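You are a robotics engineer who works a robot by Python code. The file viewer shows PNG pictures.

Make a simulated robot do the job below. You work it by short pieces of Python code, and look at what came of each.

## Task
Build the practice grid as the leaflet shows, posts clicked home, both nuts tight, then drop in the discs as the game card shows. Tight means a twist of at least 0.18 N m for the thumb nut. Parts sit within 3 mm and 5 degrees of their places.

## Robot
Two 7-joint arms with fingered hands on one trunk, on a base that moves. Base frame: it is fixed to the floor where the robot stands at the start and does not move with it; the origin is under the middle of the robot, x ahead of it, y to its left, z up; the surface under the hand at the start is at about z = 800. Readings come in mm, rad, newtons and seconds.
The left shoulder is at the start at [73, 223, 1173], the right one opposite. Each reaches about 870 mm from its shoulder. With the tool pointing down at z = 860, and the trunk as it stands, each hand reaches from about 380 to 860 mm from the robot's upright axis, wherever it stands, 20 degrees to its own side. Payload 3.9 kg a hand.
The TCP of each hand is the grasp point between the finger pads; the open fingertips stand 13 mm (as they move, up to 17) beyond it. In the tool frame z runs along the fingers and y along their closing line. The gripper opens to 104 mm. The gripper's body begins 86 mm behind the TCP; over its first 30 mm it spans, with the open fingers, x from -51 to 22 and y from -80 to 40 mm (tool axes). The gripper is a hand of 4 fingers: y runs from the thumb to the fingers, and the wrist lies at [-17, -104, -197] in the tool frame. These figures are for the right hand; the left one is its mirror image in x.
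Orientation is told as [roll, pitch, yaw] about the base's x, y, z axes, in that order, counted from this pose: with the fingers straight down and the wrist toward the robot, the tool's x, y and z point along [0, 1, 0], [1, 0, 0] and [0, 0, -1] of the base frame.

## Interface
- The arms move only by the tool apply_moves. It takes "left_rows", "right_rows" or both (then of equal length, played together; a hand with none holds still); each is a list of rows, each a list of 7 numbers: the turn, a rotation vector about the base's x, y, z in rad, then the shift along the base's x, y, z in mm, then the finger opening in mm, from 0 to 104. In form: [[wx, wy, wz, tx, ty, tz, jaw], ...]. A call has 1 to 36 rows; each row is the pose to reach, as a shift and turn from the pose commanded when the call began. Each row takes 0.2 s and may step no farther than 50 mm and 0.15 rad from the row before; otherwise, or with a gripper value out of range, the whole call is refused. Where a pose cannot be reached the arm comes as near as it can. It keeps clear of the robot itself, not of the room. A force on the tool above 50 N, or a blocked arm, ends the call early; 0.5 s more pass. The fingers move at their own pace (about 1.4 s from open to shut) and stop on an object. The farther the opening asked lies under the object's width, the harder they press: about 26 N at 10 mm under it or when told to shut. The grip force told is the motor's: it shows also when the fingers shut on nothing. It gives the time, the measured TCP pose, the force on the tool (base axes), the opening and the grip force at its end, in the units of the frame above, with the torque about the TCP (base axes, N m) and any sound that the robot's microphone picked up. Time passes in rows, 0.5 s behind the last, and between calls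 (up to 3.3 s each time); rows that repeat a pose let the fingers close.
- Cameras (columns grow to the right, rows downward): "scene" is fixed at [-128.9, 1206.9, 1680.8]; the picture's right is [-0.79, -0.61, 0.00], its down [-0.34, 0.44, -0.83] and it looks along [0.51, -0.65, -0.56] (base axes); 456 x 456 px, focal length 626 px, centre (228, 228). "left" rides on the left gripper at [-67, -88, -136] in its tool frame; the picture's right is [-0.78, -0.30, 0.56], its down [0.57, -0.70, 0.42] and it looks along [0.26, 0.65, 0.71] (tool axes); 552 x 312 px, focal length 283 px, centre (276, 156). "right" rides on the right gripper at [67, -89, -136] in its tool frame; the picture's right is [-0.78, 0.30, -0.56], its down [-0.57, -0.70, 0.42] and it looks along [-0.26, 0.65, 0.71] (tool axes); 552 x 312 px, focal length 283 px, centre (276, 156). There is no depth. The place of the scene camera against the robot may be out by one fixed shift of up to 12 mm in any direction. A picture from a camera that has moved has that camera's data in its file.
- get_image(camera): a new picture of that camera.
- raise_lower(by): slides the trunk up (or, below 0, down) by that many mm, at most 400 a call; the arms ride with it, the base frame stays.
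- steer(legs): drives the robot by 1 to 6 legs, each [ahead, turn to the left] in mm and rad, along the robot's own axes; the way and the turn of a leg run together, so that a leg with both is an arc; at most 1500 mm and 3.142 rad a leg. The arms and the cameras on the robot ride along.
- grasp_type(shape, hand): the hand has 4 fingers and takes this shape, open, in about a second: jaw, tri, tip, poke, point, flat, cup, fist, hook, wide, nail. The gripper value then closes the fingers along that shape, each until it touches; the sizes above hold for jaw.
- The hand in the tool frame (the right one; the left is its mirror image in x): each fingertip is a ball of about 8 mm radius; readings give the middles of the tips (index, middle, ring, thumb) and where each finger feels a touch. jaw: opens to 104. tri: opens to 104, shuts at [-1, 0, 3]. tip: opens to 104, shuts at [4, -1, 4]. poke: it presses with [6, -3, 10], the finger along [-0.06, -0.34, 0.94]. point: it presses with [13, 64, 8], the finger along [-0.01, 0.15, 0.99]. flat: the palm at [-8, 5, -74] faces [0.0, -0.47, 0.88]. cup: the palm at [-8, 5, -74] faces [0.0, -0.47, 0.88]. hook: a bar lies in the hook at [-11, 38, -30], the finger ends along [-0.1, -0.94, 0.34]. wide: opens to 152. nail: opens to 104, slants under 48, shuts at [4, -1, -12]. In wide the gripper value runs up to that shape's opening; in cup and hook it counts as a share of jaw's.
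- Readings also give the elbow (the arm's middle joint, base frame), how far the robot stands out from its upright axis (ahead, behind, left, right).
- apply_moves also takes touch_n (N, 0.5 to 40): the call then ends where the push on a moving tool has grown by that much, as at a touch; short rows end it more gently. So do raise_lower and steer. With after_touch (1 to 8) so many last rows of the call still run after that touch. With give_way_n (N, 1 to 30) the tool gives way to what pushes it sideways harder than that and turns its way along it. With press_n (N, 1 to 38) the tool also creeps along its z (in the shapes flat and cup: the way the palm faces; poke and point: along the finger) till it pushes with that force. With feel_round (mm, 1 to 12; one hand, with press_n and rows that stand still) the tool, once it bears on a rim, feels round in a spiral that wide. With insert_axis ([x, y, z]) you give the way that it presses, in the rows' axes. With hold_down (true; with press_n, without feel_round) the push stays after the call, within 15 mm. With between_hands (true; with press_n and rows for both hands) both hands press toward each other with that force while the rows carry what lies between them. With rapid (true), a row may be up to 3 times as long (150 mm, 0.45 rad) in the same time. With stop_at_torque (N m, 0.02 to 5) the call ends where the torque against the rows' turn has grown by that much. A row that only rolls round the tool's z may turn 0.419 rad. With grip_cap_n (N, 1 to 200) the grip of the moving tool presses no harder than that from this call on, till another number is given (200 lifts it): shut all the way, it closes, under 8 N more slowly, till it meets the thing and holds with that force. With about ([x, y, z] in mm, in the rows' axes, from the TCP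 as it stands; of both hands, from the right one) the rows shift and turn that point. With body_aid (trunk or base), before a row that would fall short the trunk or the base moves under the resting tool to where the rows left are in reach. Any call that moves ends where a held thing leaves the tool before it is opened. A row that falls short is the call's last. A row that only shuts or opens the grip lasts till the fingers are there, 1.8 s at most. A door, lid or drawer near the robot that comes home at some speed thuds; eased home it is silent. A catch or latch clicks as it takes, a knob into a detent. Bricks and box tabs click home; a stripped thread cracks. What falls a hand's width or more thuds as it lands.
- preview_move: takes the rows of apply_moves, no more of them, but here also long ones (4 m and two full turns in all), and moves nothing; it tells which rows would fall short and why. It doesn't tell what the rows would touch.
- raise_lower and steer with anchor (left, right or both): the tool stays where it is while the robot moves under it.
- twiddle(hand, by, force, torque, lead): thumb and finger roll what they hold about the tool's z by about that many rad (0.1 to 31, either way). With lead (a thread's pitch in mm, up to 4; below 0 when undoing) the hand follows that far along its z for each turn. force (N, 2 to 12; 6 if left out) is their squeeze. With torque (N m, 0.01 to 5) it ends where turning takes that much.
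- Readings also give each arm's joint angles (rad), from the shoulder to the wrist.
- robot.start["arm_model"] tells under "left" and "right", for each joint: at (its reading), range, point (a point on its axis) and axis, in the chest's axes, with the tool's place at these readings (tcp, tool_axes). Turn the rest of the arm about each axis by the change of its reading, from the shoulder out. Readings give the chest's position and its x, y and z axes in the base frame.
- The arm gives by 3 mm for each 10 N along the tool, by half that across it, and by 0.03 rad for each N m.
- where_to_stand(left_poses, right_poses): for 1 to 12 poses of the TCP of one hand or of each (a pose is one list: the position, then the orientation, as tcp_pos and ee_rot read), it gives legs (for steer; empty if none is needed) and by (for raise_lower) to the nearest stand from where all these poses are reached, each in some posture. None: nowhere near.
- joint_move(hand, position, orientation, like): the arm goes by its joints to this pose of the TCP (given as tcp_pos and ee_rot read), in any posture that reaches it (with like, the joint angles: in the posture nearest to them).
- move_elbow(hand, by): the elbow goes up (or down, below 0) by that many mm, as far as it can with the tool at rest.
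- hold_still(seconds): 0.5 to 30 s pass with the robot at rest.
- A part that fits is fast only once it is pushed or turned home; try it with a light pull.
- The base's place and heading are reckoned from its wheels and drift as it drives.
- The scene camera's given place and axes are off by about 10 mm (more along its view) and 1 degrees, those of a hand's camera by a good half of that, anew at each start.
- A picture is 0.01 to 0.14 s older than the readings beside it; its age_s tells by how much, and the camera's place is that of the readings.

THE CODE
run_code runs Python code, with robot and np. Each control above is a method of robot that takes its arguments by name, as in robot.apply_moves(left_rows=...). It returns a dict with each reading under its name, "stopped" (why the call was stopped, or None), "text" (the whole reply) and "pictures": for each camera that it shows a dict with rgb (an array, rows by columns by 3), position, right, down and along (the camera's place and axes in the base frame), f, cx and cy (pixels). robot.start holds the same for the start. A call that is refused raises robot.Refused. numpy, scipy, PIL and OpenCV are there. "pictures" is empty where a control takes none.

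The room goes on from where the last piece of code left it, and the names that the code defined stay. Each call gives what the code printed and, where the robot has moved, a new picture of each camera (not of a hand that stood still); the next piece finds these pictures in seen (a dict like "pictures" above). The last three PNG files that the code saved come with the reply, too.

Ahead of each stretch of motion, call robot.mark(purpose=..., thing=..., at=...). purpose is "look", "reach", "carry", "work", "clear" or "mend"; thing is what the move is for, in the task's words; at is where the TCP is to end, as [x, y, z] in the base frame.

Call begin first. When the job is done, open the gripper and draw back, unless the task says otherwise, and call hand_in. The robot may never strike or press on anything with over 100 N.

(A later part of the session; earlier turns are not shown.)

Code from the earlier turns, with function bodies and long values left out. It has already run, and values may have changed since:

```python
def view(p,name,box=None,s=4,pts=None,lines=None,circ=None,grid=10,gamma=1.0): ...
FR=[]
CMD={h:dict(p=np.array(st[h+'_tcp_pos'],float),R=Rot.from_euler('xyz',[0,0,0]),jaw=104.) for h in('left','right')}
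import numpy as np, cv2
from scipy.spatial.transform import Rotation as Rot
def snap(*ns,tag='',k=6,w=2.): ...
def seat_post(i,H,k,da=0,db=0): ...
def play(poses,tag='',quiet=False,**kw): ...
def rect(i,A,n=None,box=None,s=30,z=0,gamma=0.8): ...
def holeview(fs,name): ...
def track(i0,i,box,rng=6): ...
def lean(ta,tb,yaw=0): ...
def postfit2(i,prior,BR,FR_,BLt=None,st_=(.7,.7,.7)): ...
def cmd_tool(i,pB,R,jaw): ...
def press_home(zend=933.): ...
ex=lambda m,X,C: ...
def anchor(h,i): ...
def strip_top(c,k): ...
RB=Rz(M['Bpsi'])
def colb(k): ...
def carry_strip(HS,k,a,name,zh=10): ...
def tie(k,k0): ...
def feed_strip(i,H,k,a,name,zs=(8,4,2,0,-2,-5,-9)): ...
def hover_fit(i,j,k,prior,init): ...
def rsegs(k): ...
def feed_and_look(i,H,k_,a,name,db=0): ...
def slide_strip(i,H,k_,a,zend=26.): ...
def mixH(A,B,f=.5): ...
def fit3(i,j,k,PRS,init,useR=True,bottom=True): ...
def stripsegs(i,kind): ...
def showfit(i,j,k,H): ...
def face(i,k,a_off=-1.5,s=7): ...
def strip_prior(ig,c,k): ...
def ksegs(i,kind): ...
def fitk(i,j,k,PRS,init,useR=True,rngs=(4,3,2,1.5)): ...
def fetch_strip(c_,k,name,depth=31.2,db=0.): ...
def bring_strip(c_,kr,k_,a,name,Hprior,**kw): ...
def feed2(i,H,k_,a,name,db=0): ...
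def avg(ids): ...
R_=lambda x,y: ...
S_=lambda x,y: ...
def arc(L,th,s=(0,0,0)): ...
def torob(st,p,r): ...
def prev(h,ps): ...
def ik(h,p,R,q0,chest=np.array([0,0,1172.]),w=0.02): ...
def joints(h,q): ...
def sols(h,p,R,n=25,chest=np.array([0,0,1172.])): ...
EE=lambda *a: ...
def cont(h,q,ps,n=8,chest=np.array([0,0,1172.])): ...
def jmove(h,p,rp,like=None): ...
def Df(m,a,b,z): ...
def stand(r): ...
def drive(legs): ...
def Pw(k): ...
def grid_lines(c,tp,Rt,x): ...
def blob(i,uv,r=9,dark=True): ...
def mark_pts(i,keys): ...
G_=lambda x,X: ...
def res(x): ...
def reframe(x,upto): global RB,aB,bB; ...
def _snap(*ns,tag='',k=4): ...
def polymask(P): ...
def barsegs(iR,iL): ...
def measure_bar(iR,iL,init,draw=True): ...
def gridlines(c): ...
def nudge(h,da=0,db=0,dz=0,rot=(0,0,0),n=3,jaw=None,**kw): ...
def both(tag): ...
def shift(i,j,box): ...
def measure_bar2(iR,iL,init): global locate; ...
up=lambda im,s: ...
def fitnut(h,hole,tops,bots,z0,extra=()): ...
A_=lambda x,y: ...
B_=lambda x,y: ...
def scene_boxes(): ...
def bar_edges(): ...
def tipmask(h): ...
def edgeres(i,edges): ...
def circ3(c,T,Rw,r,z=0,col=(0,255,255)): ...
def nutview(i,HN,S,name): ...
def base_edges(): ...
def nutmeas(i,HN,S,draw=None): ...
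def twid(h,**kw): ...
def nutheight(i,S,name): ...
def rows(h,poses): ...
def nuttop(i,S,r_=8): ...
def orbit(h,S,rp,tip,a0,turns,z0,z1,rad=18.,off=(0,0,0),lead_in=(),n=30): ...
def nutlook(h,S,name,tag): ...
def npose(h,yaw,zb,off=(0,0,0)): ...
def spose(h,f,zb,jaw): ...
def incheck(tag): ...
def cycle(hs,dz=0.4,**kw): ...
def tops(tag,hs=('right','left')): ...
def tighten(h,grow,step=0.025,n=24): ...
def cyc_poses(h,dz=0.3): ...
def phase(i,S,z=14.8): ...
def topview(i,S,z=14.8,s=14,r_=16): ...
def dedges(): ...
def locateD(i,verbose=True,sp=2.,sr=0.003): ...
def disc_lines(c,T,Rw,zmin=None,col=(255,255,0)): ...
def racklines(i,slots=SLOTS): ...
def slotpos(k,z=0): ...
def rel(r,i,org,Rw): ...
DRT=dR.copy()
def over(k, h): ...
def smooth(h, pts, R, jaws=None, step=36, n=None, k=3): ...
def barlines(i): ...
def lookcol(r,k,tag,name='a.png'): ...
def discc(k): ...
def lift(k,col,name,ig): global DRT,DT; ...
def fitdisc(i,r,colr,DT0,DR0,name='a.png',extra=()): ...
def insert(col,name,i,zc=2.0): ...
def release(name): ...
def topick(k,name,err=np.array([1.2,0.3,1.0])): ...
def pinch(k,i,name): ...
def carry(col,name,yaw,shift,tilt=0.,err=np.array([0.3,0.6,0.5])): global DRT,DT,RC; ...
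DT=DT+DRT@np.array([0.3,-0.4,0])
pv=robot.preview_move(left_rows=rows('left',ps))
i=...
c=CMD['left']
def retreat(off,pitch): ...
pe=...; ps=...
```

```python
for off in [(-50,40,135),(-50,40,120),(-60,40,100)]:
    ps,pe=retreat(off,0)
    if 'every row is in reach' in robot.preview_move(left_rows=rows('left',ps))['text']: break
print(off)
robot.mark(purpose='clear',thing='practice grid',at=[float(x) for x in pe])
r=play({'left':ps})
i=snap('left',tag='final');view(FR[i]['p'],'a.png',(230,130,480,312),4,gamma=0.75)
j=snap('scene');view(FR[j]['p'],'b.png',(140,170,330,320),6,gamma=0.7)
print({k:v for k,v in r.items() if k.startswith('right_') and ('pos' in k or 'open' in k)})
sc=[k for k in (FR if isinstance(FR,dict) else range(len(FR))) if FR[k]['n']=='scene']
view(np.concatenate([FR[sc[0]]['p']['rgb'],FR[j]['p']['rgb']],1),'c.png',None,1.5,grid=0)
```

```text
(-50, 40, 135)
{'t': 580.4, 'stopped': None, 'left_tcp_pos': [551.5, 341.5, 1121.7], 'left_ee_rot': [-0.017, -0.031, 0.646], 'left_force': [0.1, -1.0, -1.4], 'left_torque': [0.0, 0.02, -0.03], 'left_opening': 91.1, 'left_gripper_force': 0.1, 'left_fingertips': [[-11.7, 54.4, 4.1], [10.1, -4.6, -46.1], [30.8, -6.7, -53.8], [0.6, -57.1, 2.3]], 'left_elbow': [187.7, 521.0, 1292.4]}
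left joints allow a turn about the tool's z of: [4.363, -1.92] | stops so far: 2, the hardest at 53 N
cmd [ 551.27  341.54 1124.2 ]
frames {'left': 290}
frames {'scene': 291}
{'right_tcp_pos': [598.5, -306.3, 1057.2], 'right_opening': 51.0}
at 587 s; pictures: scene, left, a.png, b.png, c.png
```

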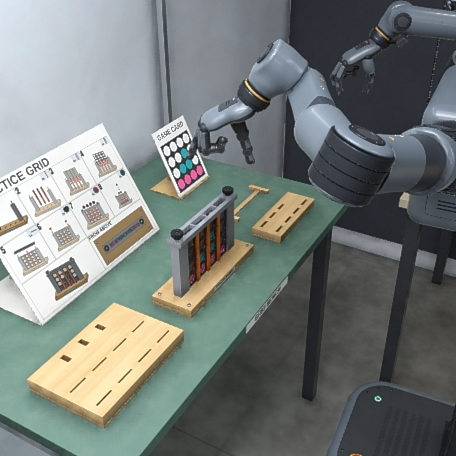

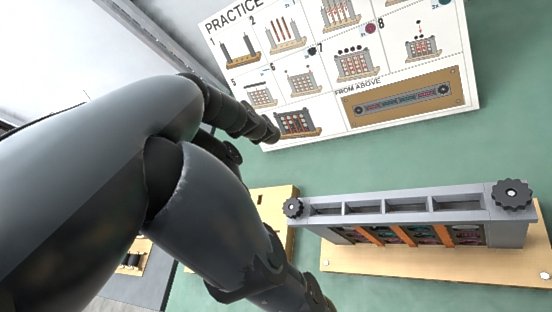

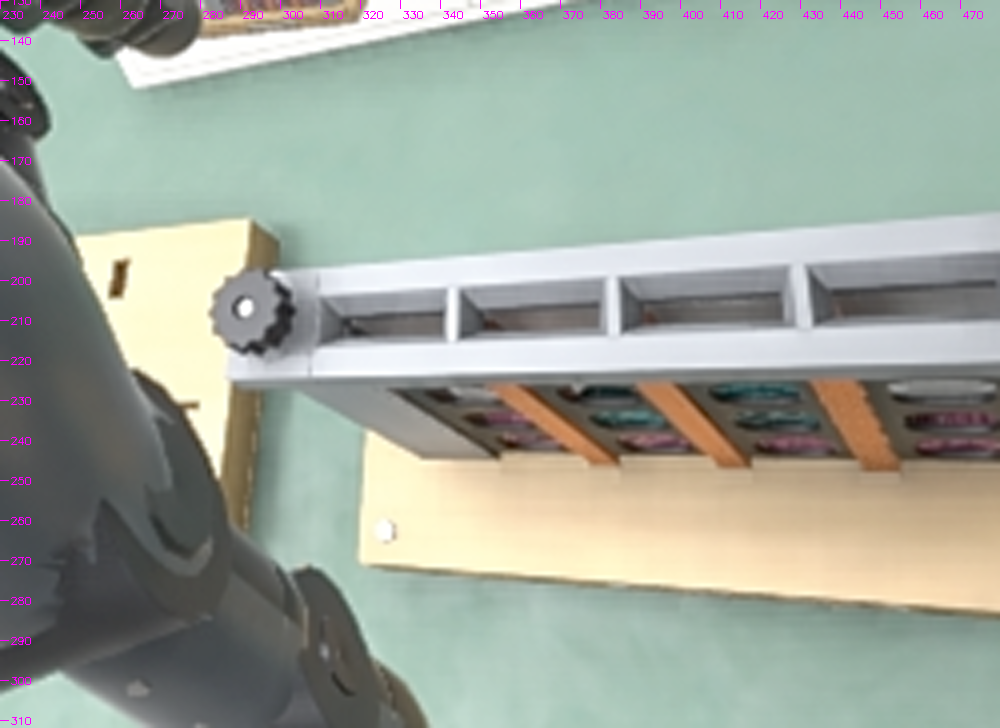

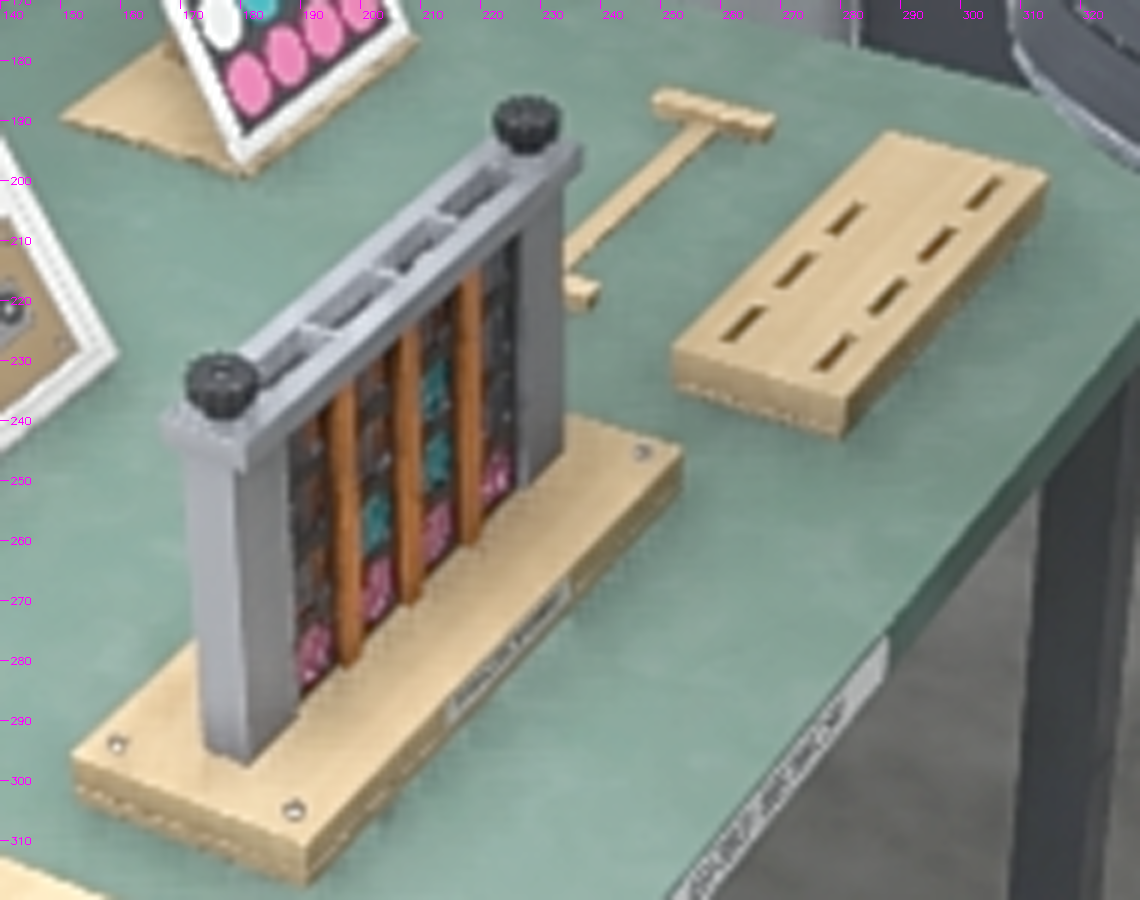

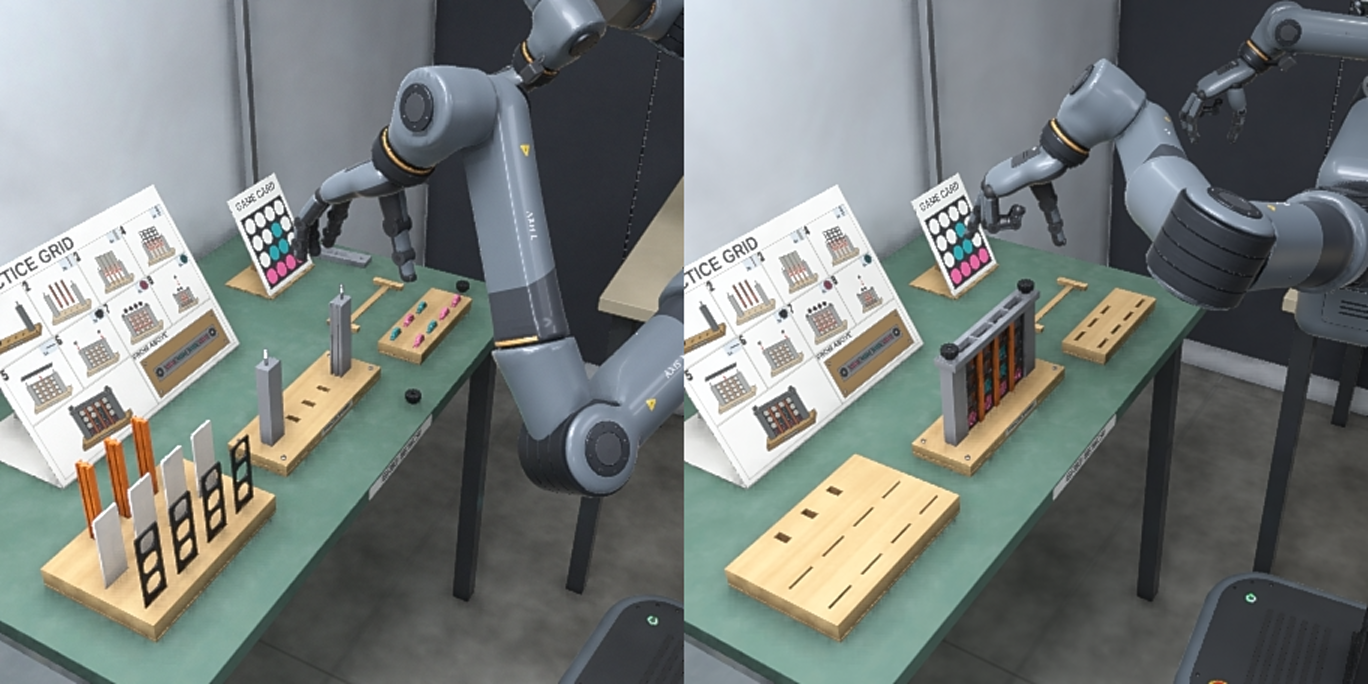

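Request:
hand_in()

```text
Handed in.
```

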